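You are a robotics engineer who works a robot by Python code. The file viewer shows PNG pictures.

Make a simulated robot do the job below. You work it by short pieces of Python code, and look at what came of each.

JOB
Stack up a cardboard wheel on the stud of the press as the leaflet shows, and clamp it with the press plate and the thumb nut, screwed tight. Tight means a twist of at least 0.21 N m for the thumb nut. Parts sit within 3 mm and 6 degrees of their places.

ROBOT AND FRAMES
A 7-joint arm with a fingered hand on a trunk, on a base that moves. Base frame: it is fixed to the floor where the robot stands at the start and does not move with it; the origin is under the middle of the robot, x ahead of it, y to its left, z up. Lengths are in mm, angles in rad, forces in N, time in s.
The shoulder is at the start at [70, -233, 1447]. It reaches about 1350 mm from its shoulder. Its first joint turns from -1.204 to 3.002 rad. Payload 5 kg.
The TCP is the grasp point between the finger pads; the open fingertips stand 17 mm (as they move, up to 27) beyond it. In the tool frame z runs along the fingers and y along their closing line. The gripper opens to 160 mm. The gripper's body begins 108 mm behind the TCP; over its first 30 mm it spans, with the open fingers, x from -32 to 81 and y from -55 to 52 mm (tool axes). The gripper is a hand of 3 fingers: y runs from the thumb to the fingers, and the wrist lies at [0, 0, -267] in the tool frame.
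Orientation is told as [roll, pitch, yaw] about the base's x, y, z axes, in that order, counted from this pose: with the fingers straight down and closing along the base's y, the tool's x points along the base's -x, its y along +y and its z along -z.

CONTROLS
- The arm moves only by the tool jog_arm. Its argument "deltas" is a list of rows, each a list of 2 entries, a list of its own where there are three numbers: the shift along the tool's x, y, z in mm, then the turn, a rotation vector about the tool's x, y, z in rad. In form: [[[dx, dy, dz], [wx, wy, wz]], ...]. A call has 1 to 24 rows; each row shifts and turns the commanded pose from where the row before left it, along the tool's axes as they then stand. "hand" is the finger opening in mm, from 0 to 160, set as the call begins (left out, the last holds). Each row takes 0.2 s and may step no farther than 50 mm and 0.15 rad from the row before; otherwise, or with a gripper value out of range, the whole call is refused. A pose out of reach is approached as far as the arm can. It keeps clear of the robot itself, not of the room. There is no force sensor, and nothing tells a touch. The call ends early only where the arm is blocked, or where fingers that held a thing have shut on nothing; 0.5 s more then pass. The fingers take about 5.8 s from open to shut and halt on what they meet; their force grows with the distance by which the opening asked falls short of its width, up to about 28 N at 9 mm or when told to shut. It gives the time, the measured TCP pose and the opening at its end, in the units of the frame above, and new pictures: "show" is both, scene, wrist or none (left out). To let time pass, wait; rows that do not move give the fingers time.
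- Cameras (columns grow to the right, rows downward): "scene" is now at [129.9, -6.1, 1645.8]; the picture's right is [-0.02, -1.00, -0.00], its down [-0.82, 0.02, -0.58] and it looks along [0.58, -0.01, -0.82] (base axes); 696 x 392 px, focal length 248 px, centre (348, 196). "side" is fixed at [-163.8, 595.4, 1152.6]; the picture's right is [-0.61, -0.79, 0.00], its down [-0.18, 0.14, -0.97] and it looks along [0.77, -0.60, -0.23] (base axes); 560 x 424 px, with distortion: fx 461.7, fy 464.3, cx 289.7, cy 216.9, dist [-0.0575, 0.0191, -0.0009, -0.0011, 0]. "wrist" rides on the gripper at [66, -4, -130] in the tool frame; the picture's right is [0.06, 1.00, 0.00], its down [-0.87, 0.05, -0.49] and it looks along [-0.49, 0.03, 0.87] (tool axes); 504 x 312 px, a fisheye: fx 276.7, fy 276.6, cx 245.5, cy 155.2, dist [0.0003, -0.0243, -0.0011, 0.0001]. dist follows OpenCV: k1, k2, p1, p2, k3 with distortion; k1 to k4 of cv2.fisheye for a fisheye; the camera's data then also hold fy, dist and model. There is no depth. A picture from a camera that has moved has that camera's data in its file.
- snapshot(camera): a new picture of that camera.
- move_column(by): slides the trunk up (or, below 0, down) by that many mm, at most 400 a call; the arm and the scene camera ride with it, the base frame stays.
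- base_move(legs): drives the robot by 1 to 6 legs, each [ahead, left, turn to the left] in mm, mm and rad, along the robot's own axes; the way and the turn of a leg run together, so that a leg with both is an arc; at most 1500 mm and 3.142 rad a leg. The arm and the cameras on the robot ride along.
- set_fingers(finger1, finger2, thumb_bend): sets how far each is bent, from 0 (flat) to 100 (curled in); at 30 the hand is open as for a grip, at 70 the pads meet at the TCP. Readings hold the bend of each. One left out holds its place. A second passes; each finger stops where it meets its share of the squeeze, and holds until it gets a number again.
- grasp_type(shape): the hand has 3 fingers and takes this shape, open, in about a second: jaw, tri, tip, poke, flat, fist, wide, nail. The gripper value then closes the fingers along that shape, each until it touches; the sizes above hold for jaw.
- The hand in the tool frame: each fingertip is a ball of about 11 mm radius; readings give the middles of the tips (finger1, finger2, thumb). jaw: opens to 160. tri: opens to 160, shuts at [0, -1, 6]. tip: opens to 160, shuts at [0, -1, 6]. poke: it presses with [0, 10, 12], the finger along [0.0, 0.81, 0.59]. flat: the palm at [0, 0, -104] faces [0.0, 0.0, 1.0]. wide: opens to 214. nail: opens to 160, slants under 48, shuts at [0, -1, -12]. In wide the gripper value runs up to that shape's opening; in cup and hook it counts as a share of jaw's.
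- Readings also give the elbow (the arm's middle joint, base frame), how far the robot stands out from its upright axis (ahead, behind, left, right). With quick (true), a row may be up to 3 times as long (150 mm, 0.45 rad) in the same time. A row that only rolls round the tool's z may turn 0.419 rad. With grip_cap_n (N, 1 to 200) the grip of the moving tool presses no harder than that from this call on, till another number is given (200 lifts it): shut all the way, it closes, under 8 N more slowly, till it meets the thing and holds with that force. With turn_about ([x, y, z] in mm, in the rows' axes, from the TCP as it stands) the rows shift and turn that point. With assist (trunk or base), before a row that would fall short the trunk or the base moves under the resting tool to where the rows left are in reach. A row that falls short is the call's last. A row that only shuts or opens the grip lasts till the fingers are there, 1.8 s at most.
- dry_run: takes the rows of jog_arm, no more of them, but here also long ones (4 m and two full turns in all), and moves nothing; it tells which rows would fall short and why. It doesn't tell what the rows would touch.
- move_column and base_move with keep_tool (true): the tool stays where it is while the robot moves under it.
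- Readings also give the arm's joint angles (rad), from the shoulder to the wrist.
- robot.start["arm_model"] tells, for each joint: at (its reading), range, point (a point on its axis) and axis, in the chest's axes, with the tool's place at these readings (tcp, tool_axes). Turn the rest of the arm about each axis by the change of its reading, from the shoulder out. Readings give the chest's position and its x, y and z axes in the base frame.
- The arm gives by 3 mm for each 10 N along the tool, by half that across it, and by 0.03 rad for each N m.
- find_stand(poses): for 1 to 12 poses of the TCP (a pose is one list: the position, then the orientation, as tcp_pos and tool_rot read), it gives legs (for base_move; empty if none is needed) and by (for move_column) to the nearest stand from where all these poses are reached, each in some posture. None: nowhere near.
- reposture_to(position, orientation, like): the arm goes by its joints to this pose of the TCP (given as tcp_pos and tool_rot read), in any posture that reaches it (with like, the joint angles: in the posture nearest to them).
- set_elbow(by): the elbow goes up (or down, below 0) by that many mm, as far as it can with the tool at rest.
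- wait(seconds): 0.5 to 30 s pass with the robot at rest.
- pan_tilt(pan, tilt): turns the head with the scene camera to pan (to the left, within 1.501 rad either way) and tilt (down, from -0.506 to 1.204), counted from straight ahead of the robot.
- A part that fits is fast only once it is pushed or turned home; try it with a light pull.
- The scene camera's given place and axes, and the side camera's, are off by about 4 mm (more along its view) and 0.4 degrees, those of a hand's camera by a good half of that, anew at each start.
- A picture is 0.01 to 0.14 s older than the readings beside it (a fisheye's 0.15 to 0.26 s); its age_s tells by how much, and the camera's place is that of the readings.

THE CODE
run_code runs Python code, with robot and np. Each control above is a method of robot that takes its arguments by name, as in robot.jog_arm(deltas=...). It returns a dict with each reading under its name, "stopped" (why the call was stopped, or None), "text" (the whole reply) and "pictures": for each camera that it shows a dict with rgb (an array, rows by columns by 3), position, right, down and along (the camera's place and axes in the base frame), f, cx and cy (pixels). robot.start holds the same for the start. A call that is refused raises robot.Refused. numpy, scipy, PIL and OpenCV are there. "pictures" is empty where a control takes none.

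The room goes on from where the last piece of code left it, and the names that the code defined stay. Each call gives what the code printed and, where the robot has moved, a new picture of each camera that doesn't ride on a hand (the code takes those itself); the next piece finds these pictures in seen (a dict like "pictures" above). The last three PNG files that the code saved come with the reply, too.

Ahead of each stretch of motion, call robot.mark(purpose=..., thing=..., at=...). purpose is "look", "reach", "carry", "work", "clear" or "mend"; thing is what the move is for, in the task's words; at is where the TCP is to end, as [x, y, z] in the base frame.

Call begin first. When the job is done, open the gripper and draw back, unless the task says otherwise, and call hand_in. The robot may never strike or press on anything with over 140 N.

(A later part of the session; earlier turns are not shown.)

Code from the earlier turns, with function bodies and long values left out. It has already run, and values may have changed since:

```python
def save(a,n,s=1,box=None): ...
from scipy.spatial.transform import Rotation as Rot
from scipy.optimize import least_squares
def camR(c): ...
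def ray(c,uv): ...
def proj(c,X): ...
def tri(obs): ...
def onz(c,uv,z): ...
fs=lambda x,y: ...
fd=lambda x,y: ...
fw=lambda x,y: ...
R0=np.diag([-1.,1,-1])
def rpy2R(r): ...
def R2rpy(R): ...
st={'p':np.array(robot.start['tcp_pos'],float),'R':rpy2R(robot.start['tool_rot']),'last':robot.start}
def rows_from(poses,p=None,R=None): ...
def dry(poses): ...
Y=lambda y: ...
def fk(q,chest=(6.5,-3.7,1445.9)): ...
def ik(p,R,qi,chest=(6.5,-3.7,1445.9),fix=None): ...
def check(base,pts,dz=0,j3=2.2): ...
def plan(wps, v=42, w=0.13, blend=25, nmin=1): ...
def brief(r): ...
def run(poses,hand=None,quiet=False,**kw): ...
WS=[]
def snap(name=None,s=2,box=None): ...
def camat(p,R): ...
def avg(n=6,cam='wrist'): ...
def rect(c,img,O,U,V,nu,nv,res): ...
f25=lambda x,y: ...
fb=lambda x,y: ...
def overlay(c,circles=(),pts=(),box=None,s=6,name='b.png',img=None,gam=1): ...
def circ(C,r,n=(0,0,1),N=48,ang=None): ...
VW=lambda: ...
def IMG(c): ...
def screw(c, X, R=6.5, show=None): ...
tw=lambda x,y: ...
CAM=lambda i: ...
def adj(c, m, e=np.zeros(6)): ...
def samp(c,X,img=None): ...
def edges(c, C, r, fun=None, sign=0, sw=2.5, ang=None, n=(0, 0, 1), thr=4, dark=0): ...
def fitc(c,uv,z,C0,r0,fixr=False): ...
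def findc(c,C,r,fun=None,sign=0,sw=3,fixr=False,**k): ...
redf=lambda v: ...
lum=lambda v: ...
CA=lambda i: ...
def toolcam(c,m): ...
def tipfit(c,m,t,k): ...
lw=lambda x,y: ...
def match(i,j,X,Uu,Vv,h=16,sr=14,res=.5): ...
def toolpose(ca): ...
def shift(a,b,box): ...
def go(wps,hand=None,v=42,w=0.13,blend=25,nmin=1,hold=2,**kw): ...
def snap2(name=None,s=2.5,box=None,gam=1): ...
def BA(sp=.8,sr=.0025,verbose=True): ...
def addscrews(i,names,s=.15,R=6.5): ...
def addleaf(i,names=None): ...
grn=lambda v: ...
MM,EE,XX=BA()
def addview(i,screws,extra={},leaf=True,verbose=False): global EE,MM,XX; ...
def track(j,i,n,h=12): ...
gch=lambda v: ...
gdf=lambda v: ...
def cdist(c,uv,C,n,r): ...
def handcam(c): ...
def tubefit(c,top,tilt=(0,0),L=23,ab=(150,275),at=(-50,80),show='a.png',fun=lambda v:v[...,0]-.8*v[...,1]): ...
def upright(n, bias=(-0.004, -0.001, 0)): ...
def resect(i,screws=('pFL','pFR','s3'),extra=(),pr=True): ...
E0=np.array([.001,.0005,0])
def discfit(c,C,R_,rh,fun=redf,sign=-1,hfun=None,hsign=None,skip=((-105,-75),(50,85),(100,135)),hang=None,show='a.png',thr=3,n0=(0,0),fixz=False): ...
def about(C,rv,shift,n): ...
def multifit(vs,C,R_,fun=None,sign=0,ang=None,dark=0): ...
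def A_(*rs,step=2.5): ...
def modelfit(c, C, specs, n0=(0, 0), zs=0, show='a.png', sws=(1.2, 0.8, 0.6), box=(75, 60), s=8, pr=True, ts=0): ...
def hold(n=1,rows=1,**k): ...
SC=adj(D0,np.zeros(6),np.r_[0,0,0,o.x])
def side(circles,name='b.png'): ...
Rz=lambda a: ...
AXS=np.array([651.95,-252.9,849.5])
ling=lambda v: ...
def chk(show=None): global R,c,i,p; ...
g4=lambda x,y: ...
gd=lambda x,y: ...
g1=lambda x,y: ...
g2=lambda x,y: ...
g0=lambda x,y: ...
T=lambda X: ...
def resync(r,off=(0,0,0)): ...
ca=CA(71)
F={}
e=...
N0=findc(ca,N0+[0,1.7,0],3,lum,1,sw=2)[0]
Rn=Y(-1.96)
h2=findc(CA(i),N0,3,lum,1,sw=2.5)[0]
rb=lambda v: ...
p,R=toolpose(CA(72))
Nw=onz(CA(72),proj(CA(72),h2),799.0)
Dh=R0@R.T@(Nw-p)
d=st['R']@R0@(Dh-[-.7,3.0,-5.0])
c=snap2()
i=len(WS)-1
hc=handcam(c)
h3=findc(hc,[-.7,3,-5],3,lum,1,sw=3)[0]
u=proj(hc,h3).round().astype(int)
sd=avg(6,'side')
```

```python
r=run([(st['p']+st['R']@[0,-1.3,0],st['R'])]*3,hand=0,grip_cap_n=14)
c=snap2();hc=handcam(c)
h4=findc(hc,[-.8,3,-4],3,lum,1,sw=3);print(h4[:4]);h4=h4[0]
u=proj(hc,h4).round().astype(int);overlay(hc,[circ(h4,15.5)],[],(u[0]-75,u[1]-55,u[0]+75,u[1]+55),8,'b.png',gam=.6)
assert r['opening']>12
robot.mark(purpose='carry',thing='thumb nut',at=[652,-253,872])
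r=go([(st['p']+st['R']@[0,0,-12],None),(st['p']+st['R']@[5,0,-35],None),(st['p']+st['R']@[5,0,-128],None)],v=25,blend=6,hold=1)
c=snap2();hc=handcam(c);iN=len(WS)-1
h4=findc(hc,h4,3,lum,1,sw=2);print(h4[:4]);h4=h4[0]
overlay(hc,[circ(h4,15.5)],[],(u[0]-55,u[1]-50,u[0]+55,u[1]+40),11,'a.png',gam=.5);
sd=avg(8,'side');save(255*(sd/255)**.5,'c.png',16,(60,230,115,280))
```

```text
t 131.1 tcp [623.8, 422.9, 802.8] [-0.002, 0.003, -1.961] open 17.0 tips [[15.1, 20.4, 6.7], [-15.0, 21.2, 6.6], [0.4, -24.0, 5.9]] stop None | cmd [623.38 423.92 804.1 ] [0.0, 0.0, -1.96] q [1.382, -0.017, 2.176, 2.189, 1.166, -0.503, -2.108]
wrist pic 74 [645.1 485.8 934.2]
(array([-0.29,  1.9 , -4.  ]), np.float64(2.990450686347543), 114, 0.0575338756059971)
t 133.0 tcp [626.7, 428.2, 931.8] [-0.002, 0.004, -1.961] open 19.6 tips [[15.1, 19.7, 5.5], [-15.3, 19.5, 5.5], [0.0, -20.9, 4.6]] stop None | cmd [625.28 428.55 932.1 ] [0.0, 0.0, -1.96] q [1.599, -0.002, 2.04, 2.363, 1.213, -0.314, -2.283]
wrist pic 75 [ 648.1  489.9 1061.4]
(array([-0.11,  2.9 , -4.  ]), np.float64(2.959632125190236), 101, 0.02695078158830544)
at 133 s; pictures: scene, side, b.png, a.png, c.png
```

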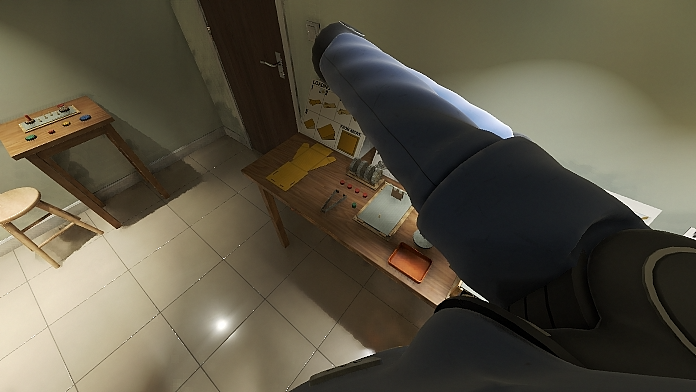

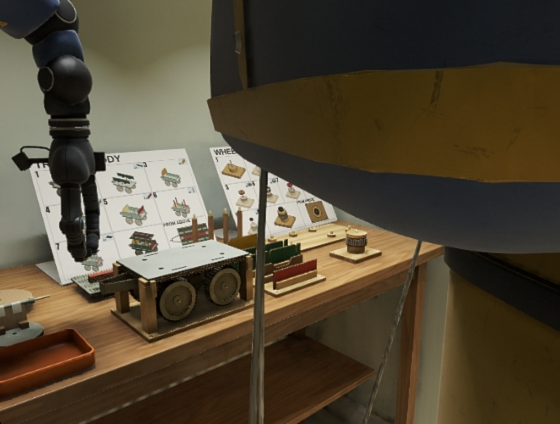

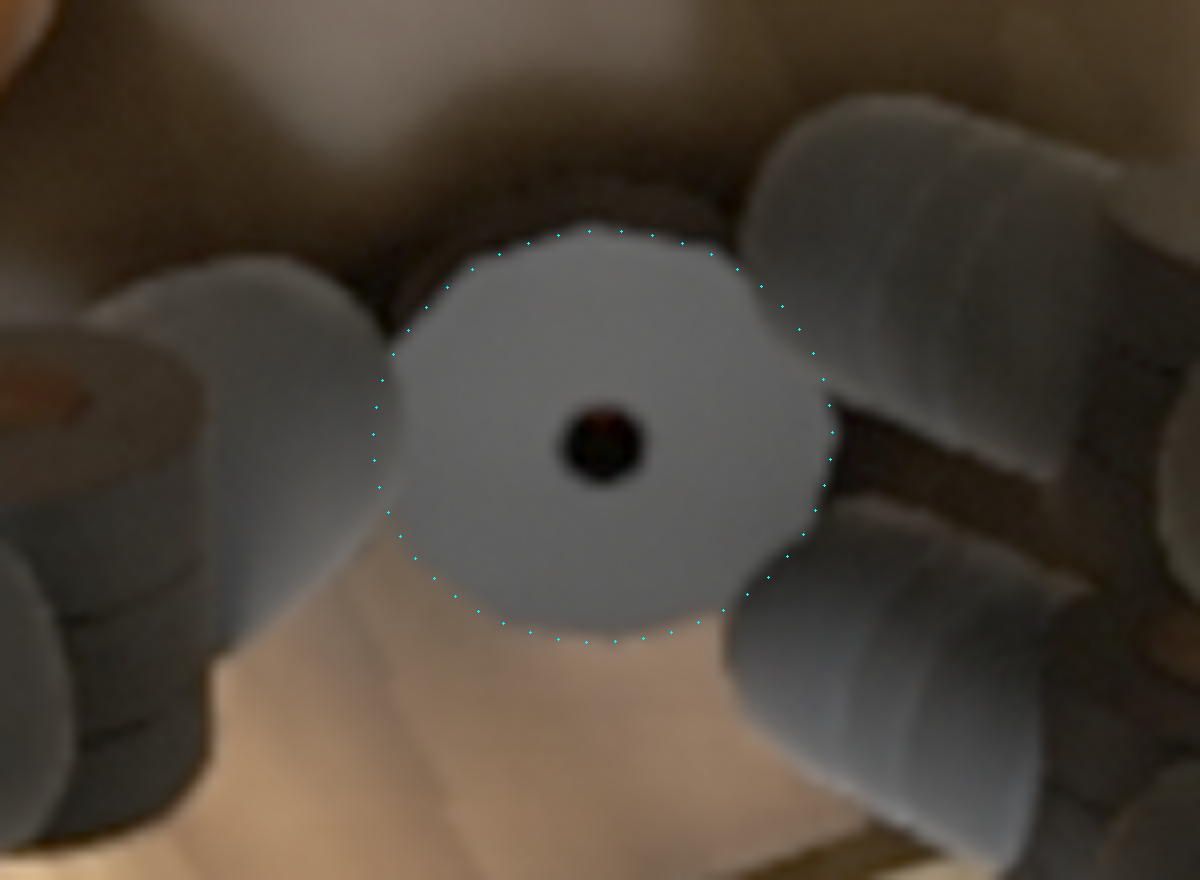

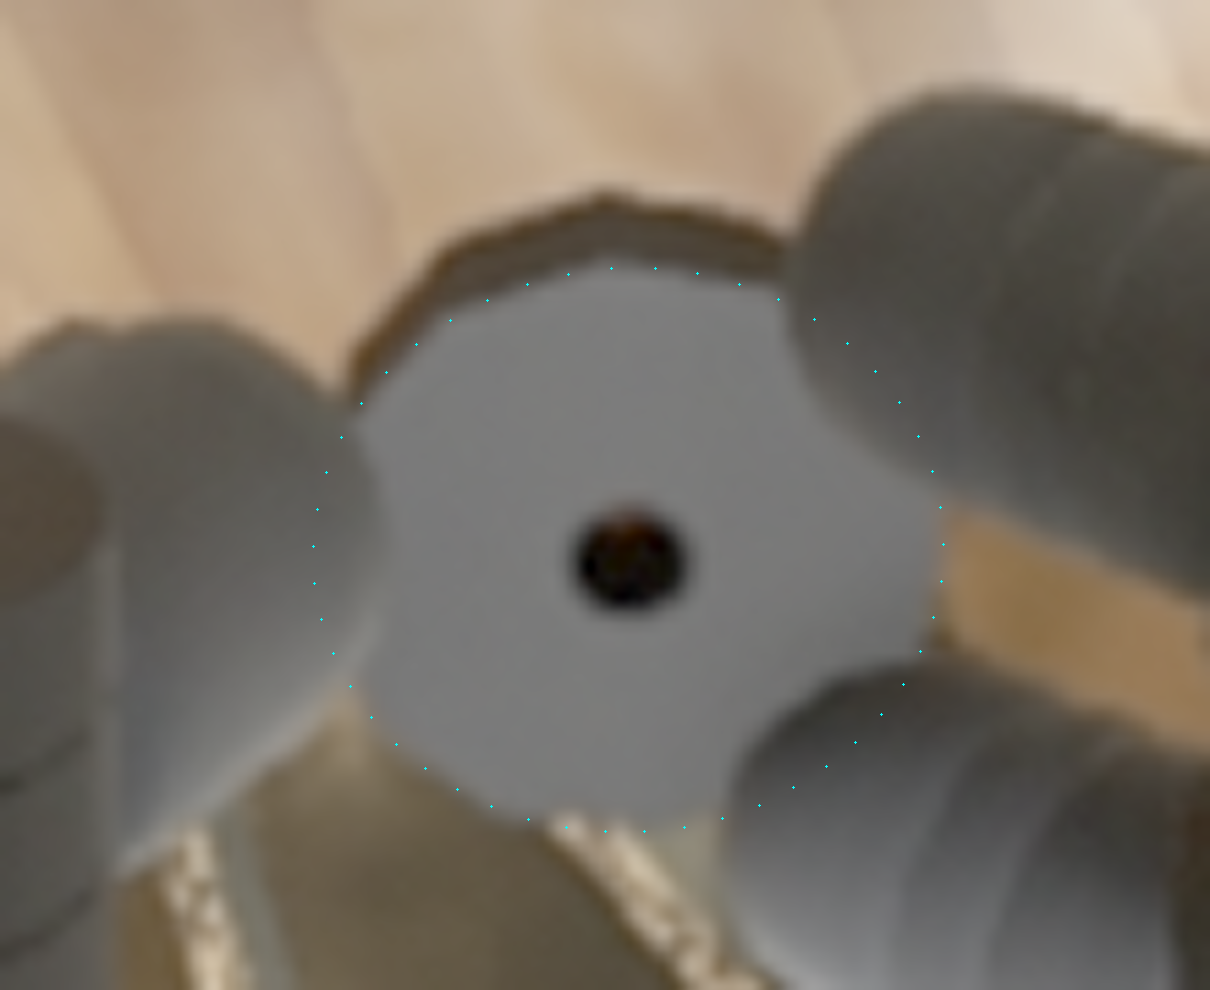

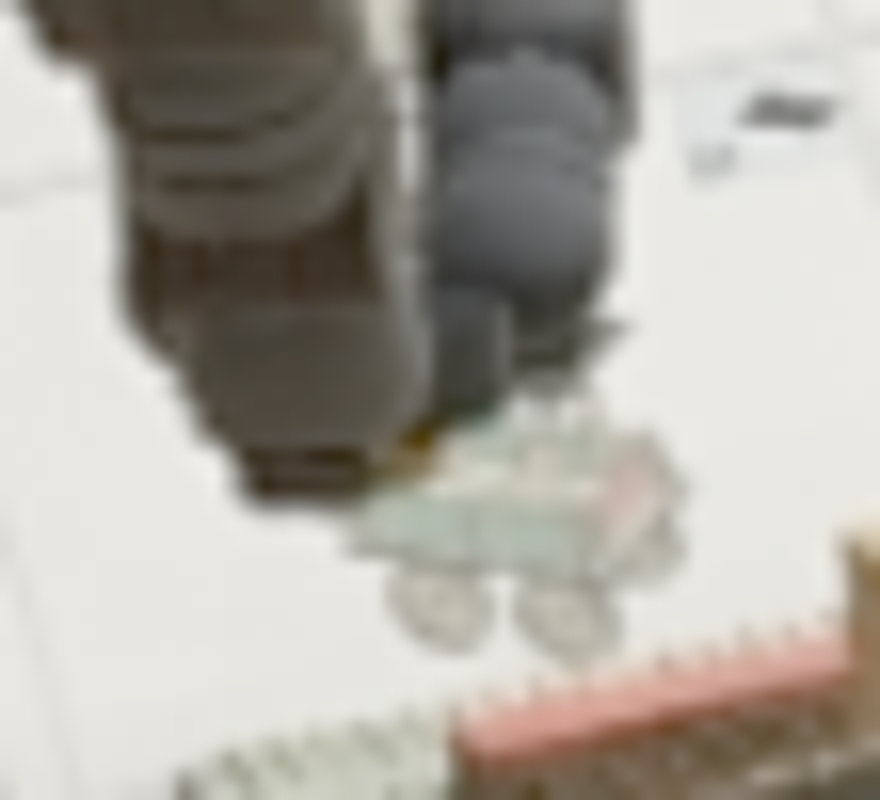

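```python
r=robot.base_move(legs=[[0,0,-.945]]);resync(r);brief(r);print(r['robot x, y, heading'])
YN=4.28;Rn=Y(YN);Dh=np.array([0,2.9,-4.5]);HN=19.3
tg=AXS+[0,0,9+HN]-Rn@R0@Dh
pl=plan([(tg+[-25,16,22],Y(YN-.1)),(tg,Rn)],v=35,w=.135,blend=12)
print(dry(pl))
r=run(pl+[pl[-1]]*2);print(r.get("joints allow a turn about the tool's z of"))
c=snap2('a.png',gam=.7);i=len(WS)-1
print({n:proj(CA(i),XX[n]).round() for n in('pFL','pFR','pBL','pBR','tFR','tBR')})
```

```text
t 135.6 tcp [473.6, -125.4, 931.9] [0.001, 0.0, -2.888] open 19.7 tips [[15.1, 19.7, 5.5], [-15.3, 19.5, 5.5], [0.0, -20.9, 4.6]] stop None | cmd [ 473.6 -125.4  931.9] [0.001, 0.0, -2.888] q [1.597, -0.009, 2.04, 2.367, 1.21, -0.316, -2.276]
[-3.5, 304.3, 0.269]
every row is in reach
fingertips at the last pose, as now bent (base frame): [[674.0, -246.0, 877.0], [661.0, -273.0, 877.0], [631.0, -242.0, 878.0]]
t 138.4 tcp [648.9, -251.3, 881.0] [0.002, 0.002, -2.001] open 19.7 tips [[15.1, 19.7, 5.5], [-15.3, 19.5, 5.5], [0.0, -20.9, 4.6]] stop None | cmd [ 649.32 -251.68  882.3 ] [0.0, 0.0, -2.003] q [1.497, 0.113, 1.953, 1.843, 1.225, -0.176, -2.808]
[6.109, -0.175]
wrist pic 76 [ 674.8 -189.1 1011.1]
{'pFL': array([182.,  68.]), 'pFR': array([236., 159.]), 'pBL': array([267.,  24.]), 'pBR': array([313., 126.]), 'tFR': array([412., 196.]), 'tBR': array([490., 151.])}
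at 138 s; pictures: scene, side, a.png
```

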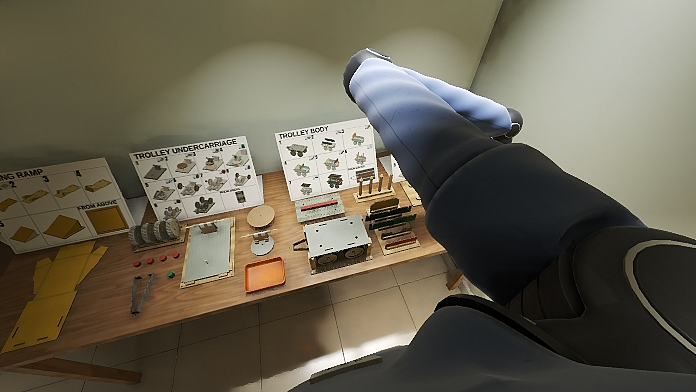

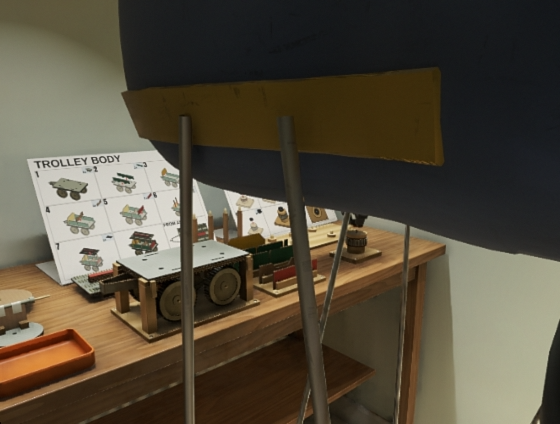

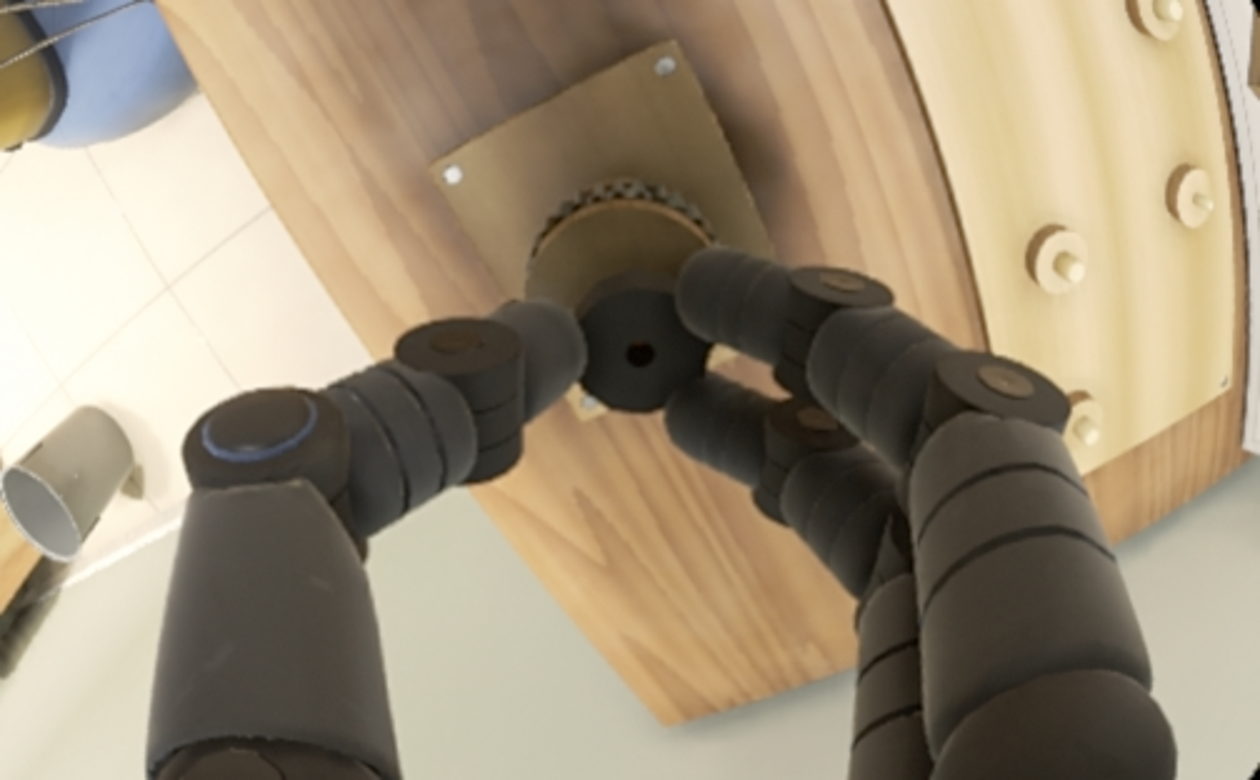

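```python
def polyr(a,ph,ang): return a/np.cos((ang-ph)%(np.pi/6)-np.pi/12)
def basis(n):
    u=np.array([1.,0,0])-n*n[0];u/=np.linalg.norm(u);return u,np.cross(n,u)
def nutfit(c,C,a=15.3,ph=None,top=((0,360),),bot=(),hh=11,free=('z','t'),show=None,n0=(0,0)):
    # x: cx,cy,cz,tx,ty,phase,apothem,head height
    x=np.r_[C,n0,0 if ph is None else ph,a,hh];x0=x.copy()
    N=lambda x:np.r_[x[3:5],1]/np.linalg.norm(np.r_[x[3:5],1])
    def res(x,uv,dep):
        n=N(x);C=x[:3]-n*dep;d=ray(c,uv);Pp=c['position']+d*(((C-c['position'])@n)/(d@n))[:,None]-C;u,v=basis(n)
        return np.linalg.norm(Pp,axis=1)-polyr(x[6],x[5],np.arctan2(Pp@v,Pp@u))
    for sw in (1.3,.8):
        n=N(x);e1=edges(c,x[:3],x[6]+.2,None,0,sw,A_(*top,step=2),n,1.2);e3=edges(c,x[:3],3,lum,1,1,None,n,1)
        e2=edges(c,x[:3]-n*x[7],x[6]+.2,lum,1,sw,A_(*bot,step=2),n,1.2) if bot else None
        def f(x):
            r=[res(x,e1,0)];h=cdist(c,e3,x[:3],N(x),3);r.append((h-h.mean())*.6)
            if bot:r.append(res(x,e2,x[7]))
            r.append((x-x0)*[0,0,0 if 'z' in free else 50,*[0 if 't' in free else 3000]*2,0,0 if 'a' in free else 200,0 if 'h' in free else 100]);return np.concatenate(r)
        o=min((least_squares(f,x+np.eye(8)[5]*k,loss='soft_l1',f_scale=.1,x_scale=[1,1,1,.03,.03,.1,.3,1]) for k in ((0,.17,.35) if sw>1 else (0,))),key=lambda o:o.cost);x=o.x
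    print('nut',x[:3],'tilt',np.degrees(x[3:5]),'phase',round(np.degrees(x[5])%30,1),'apothem',x[6].round(2),'head',x[7].round(2),'res',np.median(abs(o.fun)).round(3))
    if show:
        n=N(x);u,v=basis(n);an=np.radians(np.arange(0,360,5));Pp=polyr(x[6],x[5],an)[:,None]*(np.cos(an)[:,None]*u+np.sin(an)[:,None]*v)
        q=proj(c,x[:3]).round().astype(int);overlay(c,[x[:3]+Pp,(x[:3]-n*x[7]+Pp)[24:50]],[x[:3]],(q[0]-50,q[1]-45,q[0]+50,q[1]+38),11,show,gam=.5)
    return x[:3],N(x),x[5]
nutfit(CA(71),N0+[0,0,.9],free=('a',));nutfit(CA(72),Nw,free=('a',))
nutfit(handcam(WS[73]),[-.9,1.6,-5.0],free=('a',));nutfit(handcam(WS[73]),[-.9,1.6,-5.0],free=('a','t'))
TOP=((-65,25),(82,98),(155,240));BOT=((158,235),)
for j in (74,75,76):
    nutfit(handcam(WS[j]),[-.1,1.9 if j==74 else 2.9,-4.3],top=TOP,bot=BOT if j>74 else (),free=('z','t','h') if j>74 else ('z','t'),show='a.png' if j==76 else 'b.png')
p,R=resect(76,('pFL','pBL','tBR'),[(XX['cR'],f25(1073,269)),(XX['rR'],f25(1090,433))])
PLN=[(27.0,0,A_((10,130)),ling,1),(27.0,8,A_((20,110)),ling,-1)]
modelfit(CA(76),[651.8,-252.8,842.3],PLN,zs=50,ts=500,show=None);
```

```text
nut [625.93 422.57 799.01] tilt [-0.  0.] phase 16.7 apothem 15.32 head 11.0 res 0.089
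nut [627.08 422.16 799.  ] tilt [-0.  0.] phase 13.3 apothem 15.23 head 11.0 res 0.047
nut [-0.73  1.54 -5.  ] tilt [ 0. -0.] phase 5.2 apothem 15.14 head 11.0 res 0.072
nut [-0.73  1.54 -5.  ] tilt [ 0.23 -0.25] phase 5.2 apothem 15.15 head 11.0 res 0.067
nut [-0.48  1.89 -3.74] tilt [ 1.43 -0.36] phase 7.4 apothem 15.3 head 11.0 res 0.045
nut [ 0.13  2.94 -4.44] tilt [-0.64 -0.26] phase 8.7 apothem 15.3 head 10.71 res 0.036
nut [ 0.32  2.93 -5.25] tilt [1.99 0.53] phase 10.1 apothem 15.3 head 10.91 res 0.073
view 76 true [ 651.88 -249.82  882.21] [    3.4     -0.92 -2003.52] true-cmd [ 2.56  1.86 -0.09] e [1.01 0.72 1.34] [ 0.99 -1.54  0.6 ] res [ 0.2  -0.23 -0.66  0.02 -0.5  -0.92  0.21  0.17  0.33  0.54]
centre [ 651.22 -253.45  842.3 ] tilt [-0.  0.] res [(44, -0.01), (36, 0.0)]
at 138 s; pictures: b.png, a.png
```

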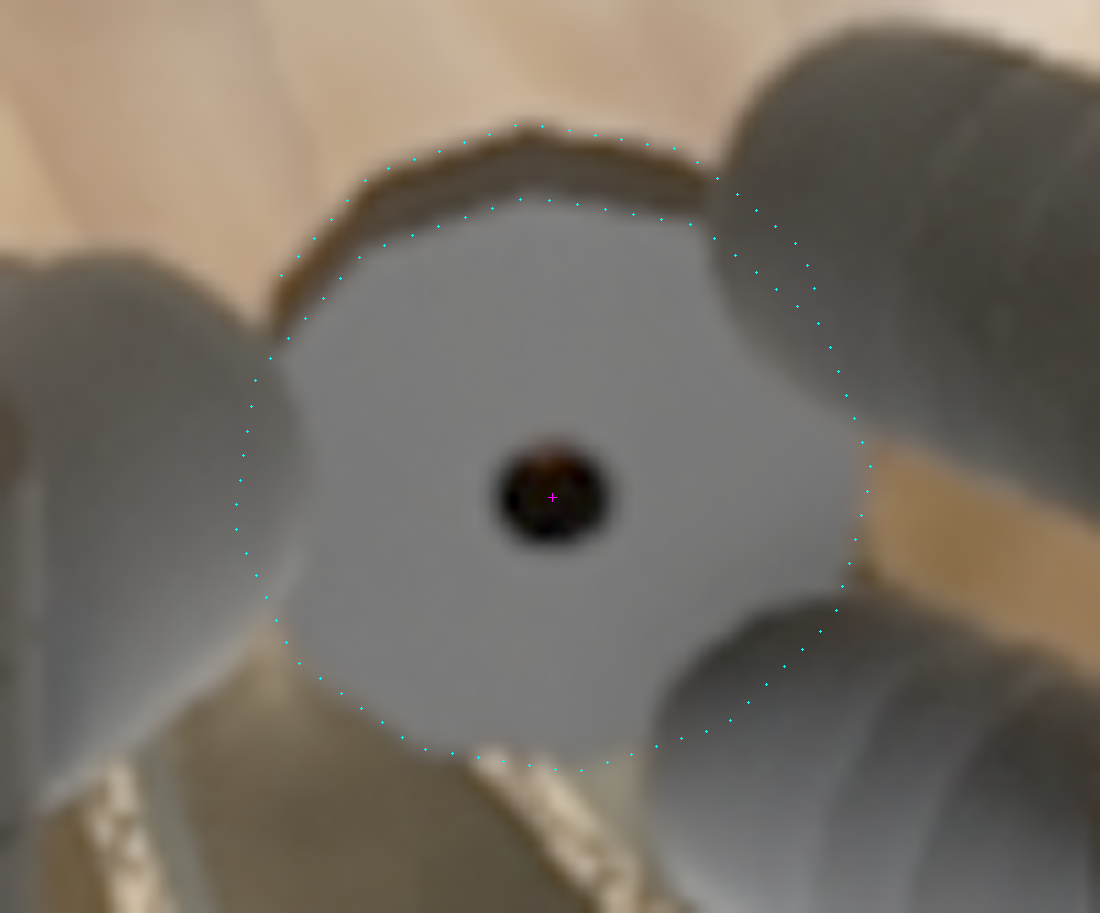

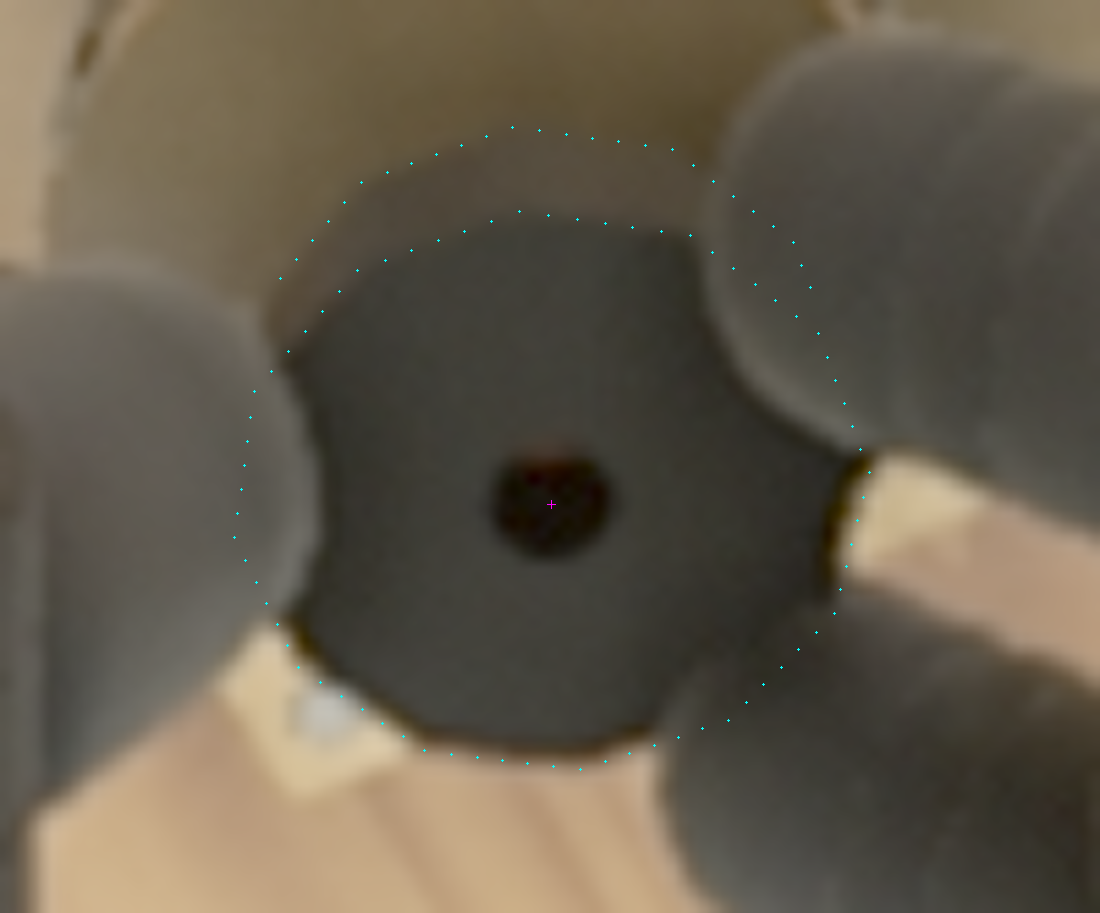

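```python
PC0=np.array([651.75,-252.8,842.3])
def resect2(i,pr=True):
    c=CAM(i);e=np.zeros(6);az=np.degrees(np.arctan2(*(c['position']-PC0)[1::-1]));zn=np.array([0,0,1.])
    for it in range(3):
        ca=adj(c,MM,e);ob=[]
        for n in ('pFL','pFR','pBL','pBR','s3','tFR','tFL'):
            u=proj(ca,XX[n])
            if 10<u[0]<494 and 7<u[1]<(112 if u[0]<240 or u[0]>360 else 92):
                v=screw(ca,XX[n])
                if np.isfinite(v).all() and np.linalg.norm(v-u)<(6 if it==0 else 2): ob.append((n,v))
        Xs=np.array([XX[o[0]] for o in ob]);uv=np.array([o[1] for o in ob])
        E=edges(ca,PC0,27.0,ling,0,.9,A_((az-50,az+55)),zn,2) if it else np.zeros((0,2))
        def f(e):
            k=adj(c,MM,e)
            return np.r_[((proj(k,Xs)-uv)/.15).ravel() if ob else [],cdist(k,E,PC0,zn,27.0)/.5 if len(E) else [],e[:3]/.8,(e[3:]-E0)/.0018]
        s=least_squares(f,e,x_scale=[1,1,1,.005,.005,.005],loss='soft_l1',f_scale=2);e=s.x
    EE[i]=e;p,R=toolpose(CA(i));c['p']=p;c['R']=R
    if pr: print('view',i,[o[0] for o in ob],'true',p,'true-cmd',p-c['cp'],'rot-cmd',Rot.from_matrix(R@c['cR'].T).as_rotvec()*1000,'e',e[:3],e[3:]*1000,'rim',len(E),np.round(np.median(cdist(CA(i),E,PC0,zn,27.0)),2) if len(E) else None)
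    return p,R
resect2(70);p,R=resect2(76)
Dh=np.array([.1,2.93,-4.5]);Dn=np.array([.008,.002,1]);HN=19;Bh=Dh-HN*Dn;AXS=np.array([651.85,-252.9,849.4])
err=p+R@R0@Bh-AXS;print(err)
d=-err+[0,0,1.8]
r=go([(st['p']+d*[1,1,.5],None),(st['p']+d,None)],v=6,blend=2)
c=snap2();i=len(WS)-1;p,R=resect2(i);err=p+R@R0@Bh-AXS;print('nut-stud',err)
nutfit(handcam(c),Dh,top=TOP,bot=BOT,hh=10.8,show='a.png');
side([circ(AXS,3,N=8),circ(p+R@R0@Bh,7,N=16)],'b.png')
```

```text
view 70 ['pFL', 'pFR', 's3'] true [ 652.79 -254.82  846.16] true-cmd [-1.82  1.65  1.67] rot-cmd [ 0.29  0.68 -1.83] e [-0.13 -1.93  0.49] [2.31 2.39 0.59] rim 35 0.05
view 76 ['pFL', 'pBL'] true [ 651.72 -249.85  880.11] true-cmd [ 2.41  1.84 -2.19] rot-cmd [-2.14 -0.88  0.28] e [ 1.05  0.7  -0.8 ] [1.11 0.28 1.21] rim 30 0.05
[2.54 1.84 7.21]
t 139.8 tcp [647.9, -251.0, 876.4] [0.002, 0.002, -2.001] open 19.7 tips [[15.1, 19.7, 5.5], [-15.3, 19.5, 5.5], [0.0, -20.9, 4.6]] stop None | cmd [ 646.77 -253.52  876.89] [0.0, 0.0, -2.003] q [1.491, 0.117, 1.957, 1.841, 1.223, -0.183, -2.81]
wrist pic 77 [ 671.4 -190.5 1007.6]
view 77 ['pFL', 'pBL'] true [ 647.66 -253.16  876.16] true-cmd [ 0.88  0.36 -0.72] rot-cmd [-1.51 -1.75 -0.24] e [ 0.31 -1.31 -1.19] [-0.22 -1.1  -0.36] rim 17 0.05
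nut-stud [-1.51 -1.46  3.27]
nut [ 0.    2.91 -4.53] tilt [2.75 0.06] phase 9.8 apothem 15.3 head 10.8 res 0.088
at 140 s; pictures: scene, side, a.png, b.png
```

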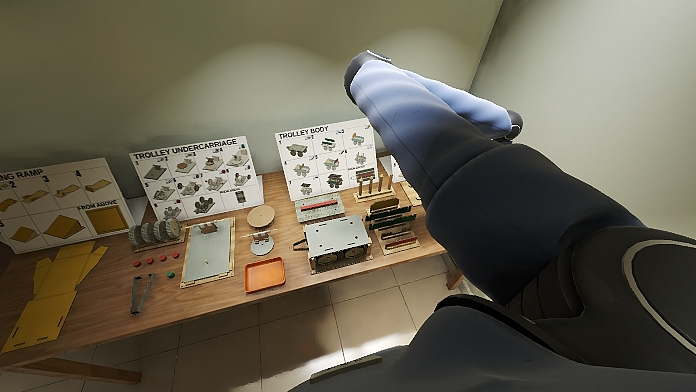

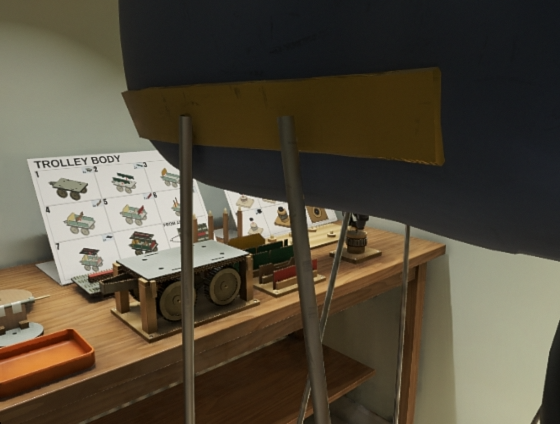

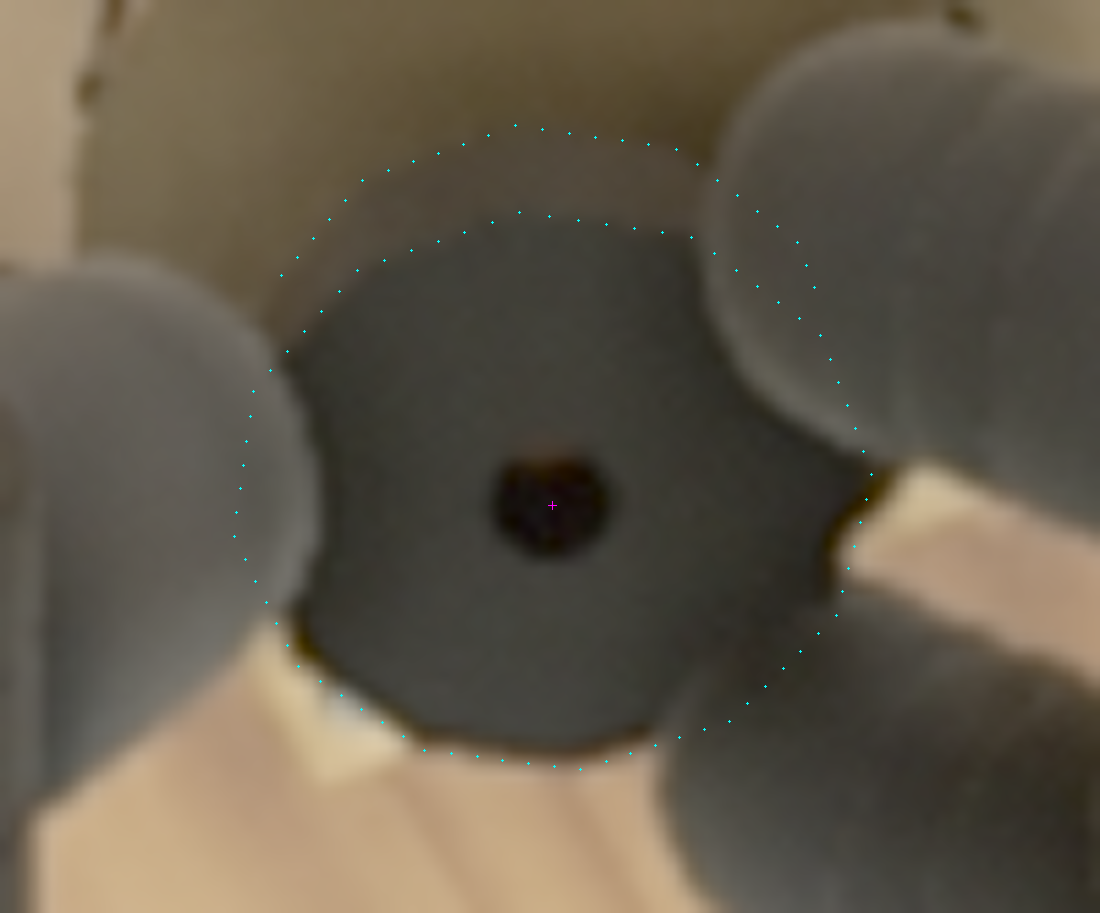

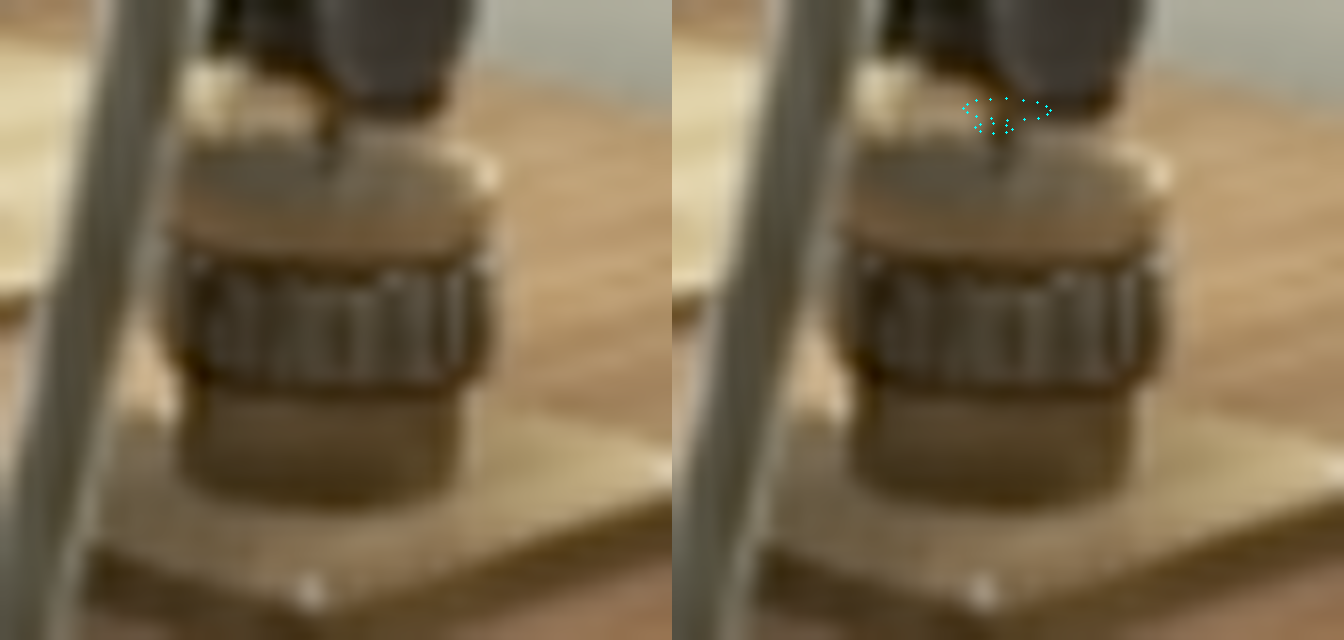

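```python
Dn=np.array([.014,.002,1]);Bh=Dh-HN*Dn
def nchk(show=None):
    global p,R,c,i
    c=snap2();i=len(WS)-1;p,R=resect2(i);err=p+R@R0@Bh-AXS;print('nut-stud',err)
    nutfit(handcam(c),Dh,top=TOP,bot=BOT,hh=10.8,show=show);return err
r=run([(st['p']+[1.2,1.2,-2.0],st['R'])]*3)
err=nchk()
if np.hypot(*err[:2])>.45:
    r=run([(st['p']+np.r_[-.7*err[:2],-.5],st['R'])]*3);err=nchk()
side([circ(AXS,3,N=8),circ(p+R@R0@Bh,7,N=16)],'b.png')
overlay(CA(i),[circ(PC0,27,N=72)],[XX['pFL'],XX['pBL']],(160,10,320,180),6,'a.png',gam=.7);
```

```text
t 140.6 tcp [646.7, -250.6, 874.9] [0.002, 0.002, -2.001] open 19.7 tips [[15.1, 19.7, 5.5], [-15.3, 19.5, 5.5], [0.0, -20.9, 4.6]] stop None | cmd [ 647.97 -252.32  874.89] [0.0, 0.0, -2.003] q [1.492, 0.115, 1.963, 1.841, 1.215, -0.182, -2.808]
wrist pic 78 [ 671.6 -188.9 1005.9]
view 78 ['pFL', 'pBL'] true [ 649.95 -252.1   874.87] true-cmd [ 1.98  0.23 -0.02] rot-cmd [-1.57  1.02  0.97] e [ 2.68 -1.81 -0.85] [-1.04  0.58  0.65] rim 27 -0.19
nut-stud [ 0.77 -0.29  1.97]
nut [-0.65  2.86 -3.2 ] tilt [ 3.69 -0.48] phase 8.9 apothem 15.3 head 10.8 res 0.072
t 141.3 tcp [646.7, -250.8, 874.9] [0.002, 0.002, -2.001] open 19.7 tips [[15.1, 19.7, 5.5], [-15.3, 19.5, 5.5], [0.0, -20.9, 4.6]] stop None | cmd [ 647.43 -252.12  874.39] [0.0, 0.0, -2.003] q [1.492, 0.117, 1.963, 1.84, 1.215, -0.182, -2.808]
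wrist pic 79 [ 671.6 -189.  1005.9]
view 79 ['pFL', 'pBL'] true [ 649.27 -251.15  874.86] true-cmd [1.83 0.97 0.47] rot-cmd [-1.37  0.63  1.29] e [ 1.93 -0.78 -0.84] [-0.73  0.    0.98] rim 34 -0.13
nut-stud [0.1  0.66 1.96]
nut [-0.64  2.82 -3.17] tilt [3.93 0.45] phase 11.5 apothem 15.3 head 10.8 res 0.087
at 141 s; pictures: scene, side, b.png, a.png
```

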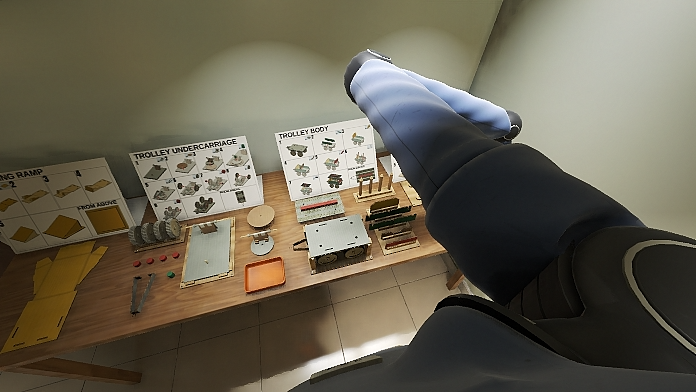

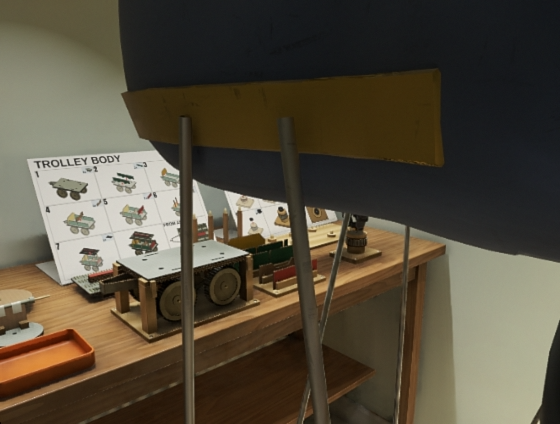

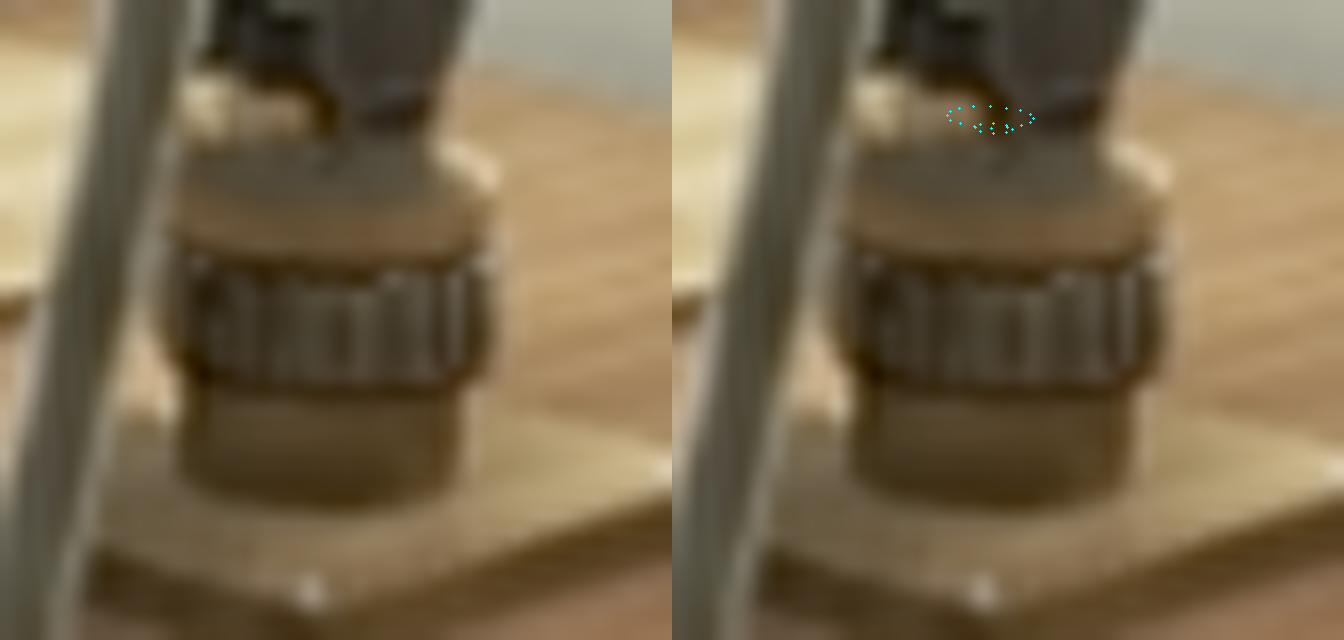

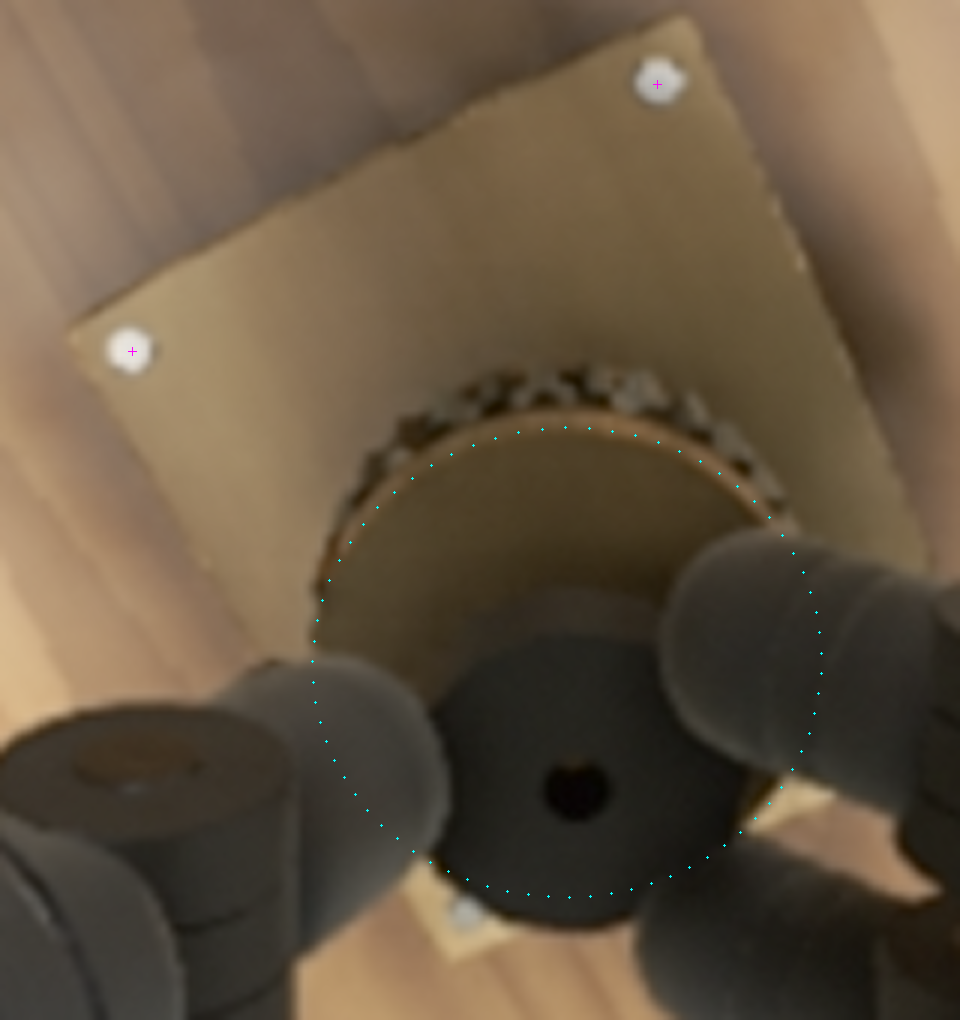

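```python
import inspect
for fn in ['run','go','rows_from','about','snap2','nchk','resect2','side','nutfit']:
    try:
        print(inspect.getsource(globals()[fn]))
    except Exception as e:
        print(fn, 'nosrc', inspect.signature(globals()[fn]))
print(st['p'], R2rpy(st['R']))
print(st['last']['text'])
nchk(True)
```

```text
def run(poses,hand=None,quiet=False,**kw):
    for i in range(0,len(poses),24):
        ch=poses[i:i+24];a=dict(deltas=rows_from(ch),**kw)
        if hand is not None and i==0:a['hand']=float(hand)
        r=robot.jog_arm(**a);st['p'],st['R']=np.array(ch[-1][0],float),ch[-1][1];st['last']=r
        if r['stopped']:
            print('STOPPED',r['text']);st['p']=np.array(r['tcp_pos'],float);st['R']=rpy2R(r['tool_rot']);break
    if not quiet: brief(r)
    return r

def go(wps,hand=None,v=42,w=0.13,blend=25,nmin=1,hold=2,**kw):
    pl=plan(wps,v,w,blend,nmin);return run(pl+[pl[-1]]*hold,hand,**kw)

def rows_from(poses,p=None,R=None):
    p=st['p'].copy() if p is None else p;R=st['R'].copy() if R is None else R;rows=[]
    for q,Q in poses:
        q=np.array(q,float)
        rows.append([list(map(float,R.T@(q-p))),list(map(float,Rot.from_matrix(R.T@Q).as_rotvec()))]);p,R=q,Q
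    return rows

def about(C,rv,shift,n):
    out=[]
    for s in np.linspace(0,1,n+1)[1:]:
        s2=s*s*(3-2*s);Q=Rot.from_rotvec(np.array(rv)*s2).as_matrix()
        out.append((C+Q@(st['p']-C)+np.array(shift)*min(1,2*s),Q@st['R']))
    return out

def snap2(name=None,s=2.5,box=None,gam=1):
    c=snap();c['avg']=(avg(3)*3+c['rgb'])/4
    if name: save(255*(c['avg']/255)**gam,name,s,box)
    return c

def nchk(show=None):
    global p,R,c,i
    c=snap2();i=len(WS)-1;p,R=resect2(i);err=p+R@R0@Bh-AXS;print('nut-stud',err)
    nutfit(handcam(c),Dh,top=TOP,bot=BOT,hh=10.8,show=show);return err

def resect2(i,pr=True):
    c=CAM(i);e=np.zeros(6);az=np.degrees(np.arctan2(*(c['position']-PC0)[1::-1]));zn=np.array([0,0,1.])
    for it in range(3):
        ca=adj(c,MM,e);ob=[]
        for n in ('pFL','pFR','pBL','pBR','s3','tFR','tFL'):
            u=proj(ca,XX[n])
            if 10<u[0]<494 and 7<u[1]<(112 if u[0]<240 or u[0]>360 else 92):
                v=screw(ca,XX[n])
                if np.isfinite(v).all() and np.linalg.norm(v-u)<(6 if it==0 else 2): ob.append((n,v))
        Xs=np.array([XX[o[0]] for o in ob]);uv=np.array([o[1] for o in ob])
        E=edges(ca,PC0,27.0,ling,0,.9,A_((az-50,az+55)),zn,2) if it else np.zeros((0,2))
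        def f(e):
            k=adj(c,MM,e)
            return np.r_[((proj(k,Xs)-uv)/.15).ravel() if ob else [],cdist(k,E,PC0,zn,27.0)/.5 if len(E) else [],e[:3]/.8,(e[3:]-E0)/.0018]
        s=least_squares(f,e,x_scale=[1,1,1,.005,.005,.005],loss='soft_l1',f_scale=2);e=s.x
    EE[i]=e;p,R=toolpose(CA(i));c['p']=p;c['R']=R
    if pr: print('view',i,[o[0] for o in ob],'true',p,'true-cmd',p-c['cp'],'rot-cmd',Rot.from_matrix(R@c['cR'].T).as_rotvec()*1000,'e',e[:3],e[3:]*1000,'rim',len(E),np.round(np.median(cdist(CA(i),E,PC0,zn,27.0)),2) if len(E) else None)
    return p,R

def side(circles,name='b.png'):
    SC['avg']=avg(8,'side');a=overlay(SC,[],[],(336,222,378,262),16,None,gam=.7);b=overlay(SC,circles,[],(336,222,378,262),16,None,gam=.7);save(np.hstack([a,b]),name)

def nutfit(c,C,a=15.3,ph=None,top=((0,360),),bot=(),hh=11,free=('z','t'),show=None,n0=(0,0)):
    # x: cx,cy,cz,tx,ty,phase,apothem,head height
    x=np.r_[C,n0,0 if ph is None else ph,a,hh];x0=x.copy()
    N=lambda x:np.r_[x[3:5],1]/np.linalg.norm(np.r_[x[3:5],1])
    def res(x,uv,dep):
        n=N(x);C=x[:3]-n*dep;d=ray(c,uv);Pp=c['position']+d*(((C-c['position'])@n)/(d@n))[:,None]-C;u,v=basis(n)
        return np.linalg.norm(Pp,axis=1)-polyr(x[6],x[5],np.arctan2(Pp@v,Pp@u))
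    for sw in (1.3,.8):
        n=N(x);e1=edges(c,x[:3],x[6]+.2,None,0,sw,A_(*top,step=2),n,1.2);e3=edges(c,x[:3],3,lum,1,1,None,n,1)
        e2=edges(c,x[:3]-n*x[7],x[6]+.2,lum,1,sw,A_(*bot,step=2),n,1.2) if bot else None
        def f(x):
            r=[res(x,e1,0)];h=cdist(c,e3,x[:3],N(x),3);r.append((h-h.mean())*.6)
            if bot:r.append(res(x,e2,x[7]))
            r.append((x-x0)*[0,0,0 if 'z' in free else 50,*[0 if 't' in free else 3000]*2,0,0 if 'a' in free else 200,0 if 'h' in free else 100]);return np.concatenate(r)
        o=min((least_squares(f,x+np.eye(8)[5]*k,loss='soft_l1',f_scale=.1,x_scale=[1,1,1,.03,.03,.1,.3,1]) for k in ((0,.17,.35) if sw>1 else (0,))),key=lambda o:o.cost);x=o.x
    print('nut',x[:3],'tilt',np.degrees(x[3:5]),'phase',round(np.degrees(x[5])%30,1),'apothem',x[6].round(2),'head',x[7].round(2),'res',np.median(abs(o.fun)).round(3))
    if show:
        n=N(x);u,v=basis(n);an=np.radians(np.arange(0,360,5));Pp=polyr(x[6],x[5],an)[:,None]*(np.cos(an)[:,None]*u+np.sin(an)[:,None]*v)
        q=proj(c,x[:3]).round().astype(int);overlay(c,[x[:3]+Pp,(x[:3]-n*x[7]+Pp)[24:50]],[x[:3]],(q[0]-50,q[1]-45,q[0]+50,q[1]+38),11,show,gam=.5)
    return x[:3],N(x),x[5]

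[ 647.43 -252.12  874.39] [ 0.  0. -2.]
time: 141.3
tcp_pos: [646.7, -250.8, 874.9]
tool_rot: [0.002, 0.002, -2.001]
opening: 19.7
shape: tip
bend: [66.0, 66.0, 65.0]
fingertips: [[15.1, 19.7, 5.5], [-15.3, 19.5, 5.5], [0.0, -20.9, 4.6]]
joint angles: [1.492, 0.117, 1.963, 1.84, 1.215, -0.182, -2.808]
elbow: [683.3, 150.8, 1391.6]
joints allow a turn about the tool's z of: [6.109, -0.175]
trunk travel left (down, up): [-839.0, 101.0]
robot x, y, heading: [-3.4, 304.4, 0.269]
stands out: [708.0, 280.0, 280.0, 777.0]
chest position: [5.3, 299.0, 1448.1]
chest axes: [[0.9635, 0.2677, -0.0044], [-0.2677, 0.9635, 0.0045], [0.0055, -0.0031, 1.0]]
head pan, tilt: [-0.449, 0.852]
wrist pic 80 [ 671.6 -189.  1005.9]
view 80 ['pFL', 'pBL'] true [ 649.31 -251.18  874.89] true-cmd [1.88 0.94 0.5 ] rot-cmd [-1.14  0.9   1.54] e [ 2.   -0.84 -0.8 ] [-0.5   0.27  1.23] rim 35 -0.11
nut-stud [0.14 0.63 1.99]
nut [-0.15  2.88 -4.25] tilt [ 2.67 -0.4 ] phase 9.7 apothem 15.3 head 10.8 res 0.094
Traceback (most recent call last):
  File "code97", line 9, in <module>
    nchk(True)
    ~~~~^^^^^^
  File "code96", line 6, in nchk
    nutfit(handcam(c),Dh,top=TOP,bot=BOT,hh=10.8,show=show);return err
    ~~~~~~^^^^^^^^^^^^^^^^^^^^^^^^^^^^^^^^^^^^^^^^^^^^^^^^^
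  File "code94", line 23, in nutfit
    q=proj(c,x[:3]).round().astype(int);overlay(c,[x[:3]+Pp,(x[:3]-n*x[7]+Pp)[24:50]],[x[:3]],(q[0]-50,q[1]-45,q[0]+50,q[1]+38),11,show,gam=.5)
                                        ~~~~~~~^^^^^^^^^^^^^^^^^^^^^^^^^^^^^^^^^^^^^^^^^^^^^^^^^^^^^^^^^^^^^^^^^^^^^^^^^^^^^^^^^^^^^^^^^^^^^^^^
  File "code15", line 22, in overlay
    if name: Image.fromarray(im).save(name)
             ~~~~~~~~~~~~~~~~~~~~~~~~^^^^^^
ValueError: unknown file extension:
at 141 s; pictures: none, as the robot has not moved
```

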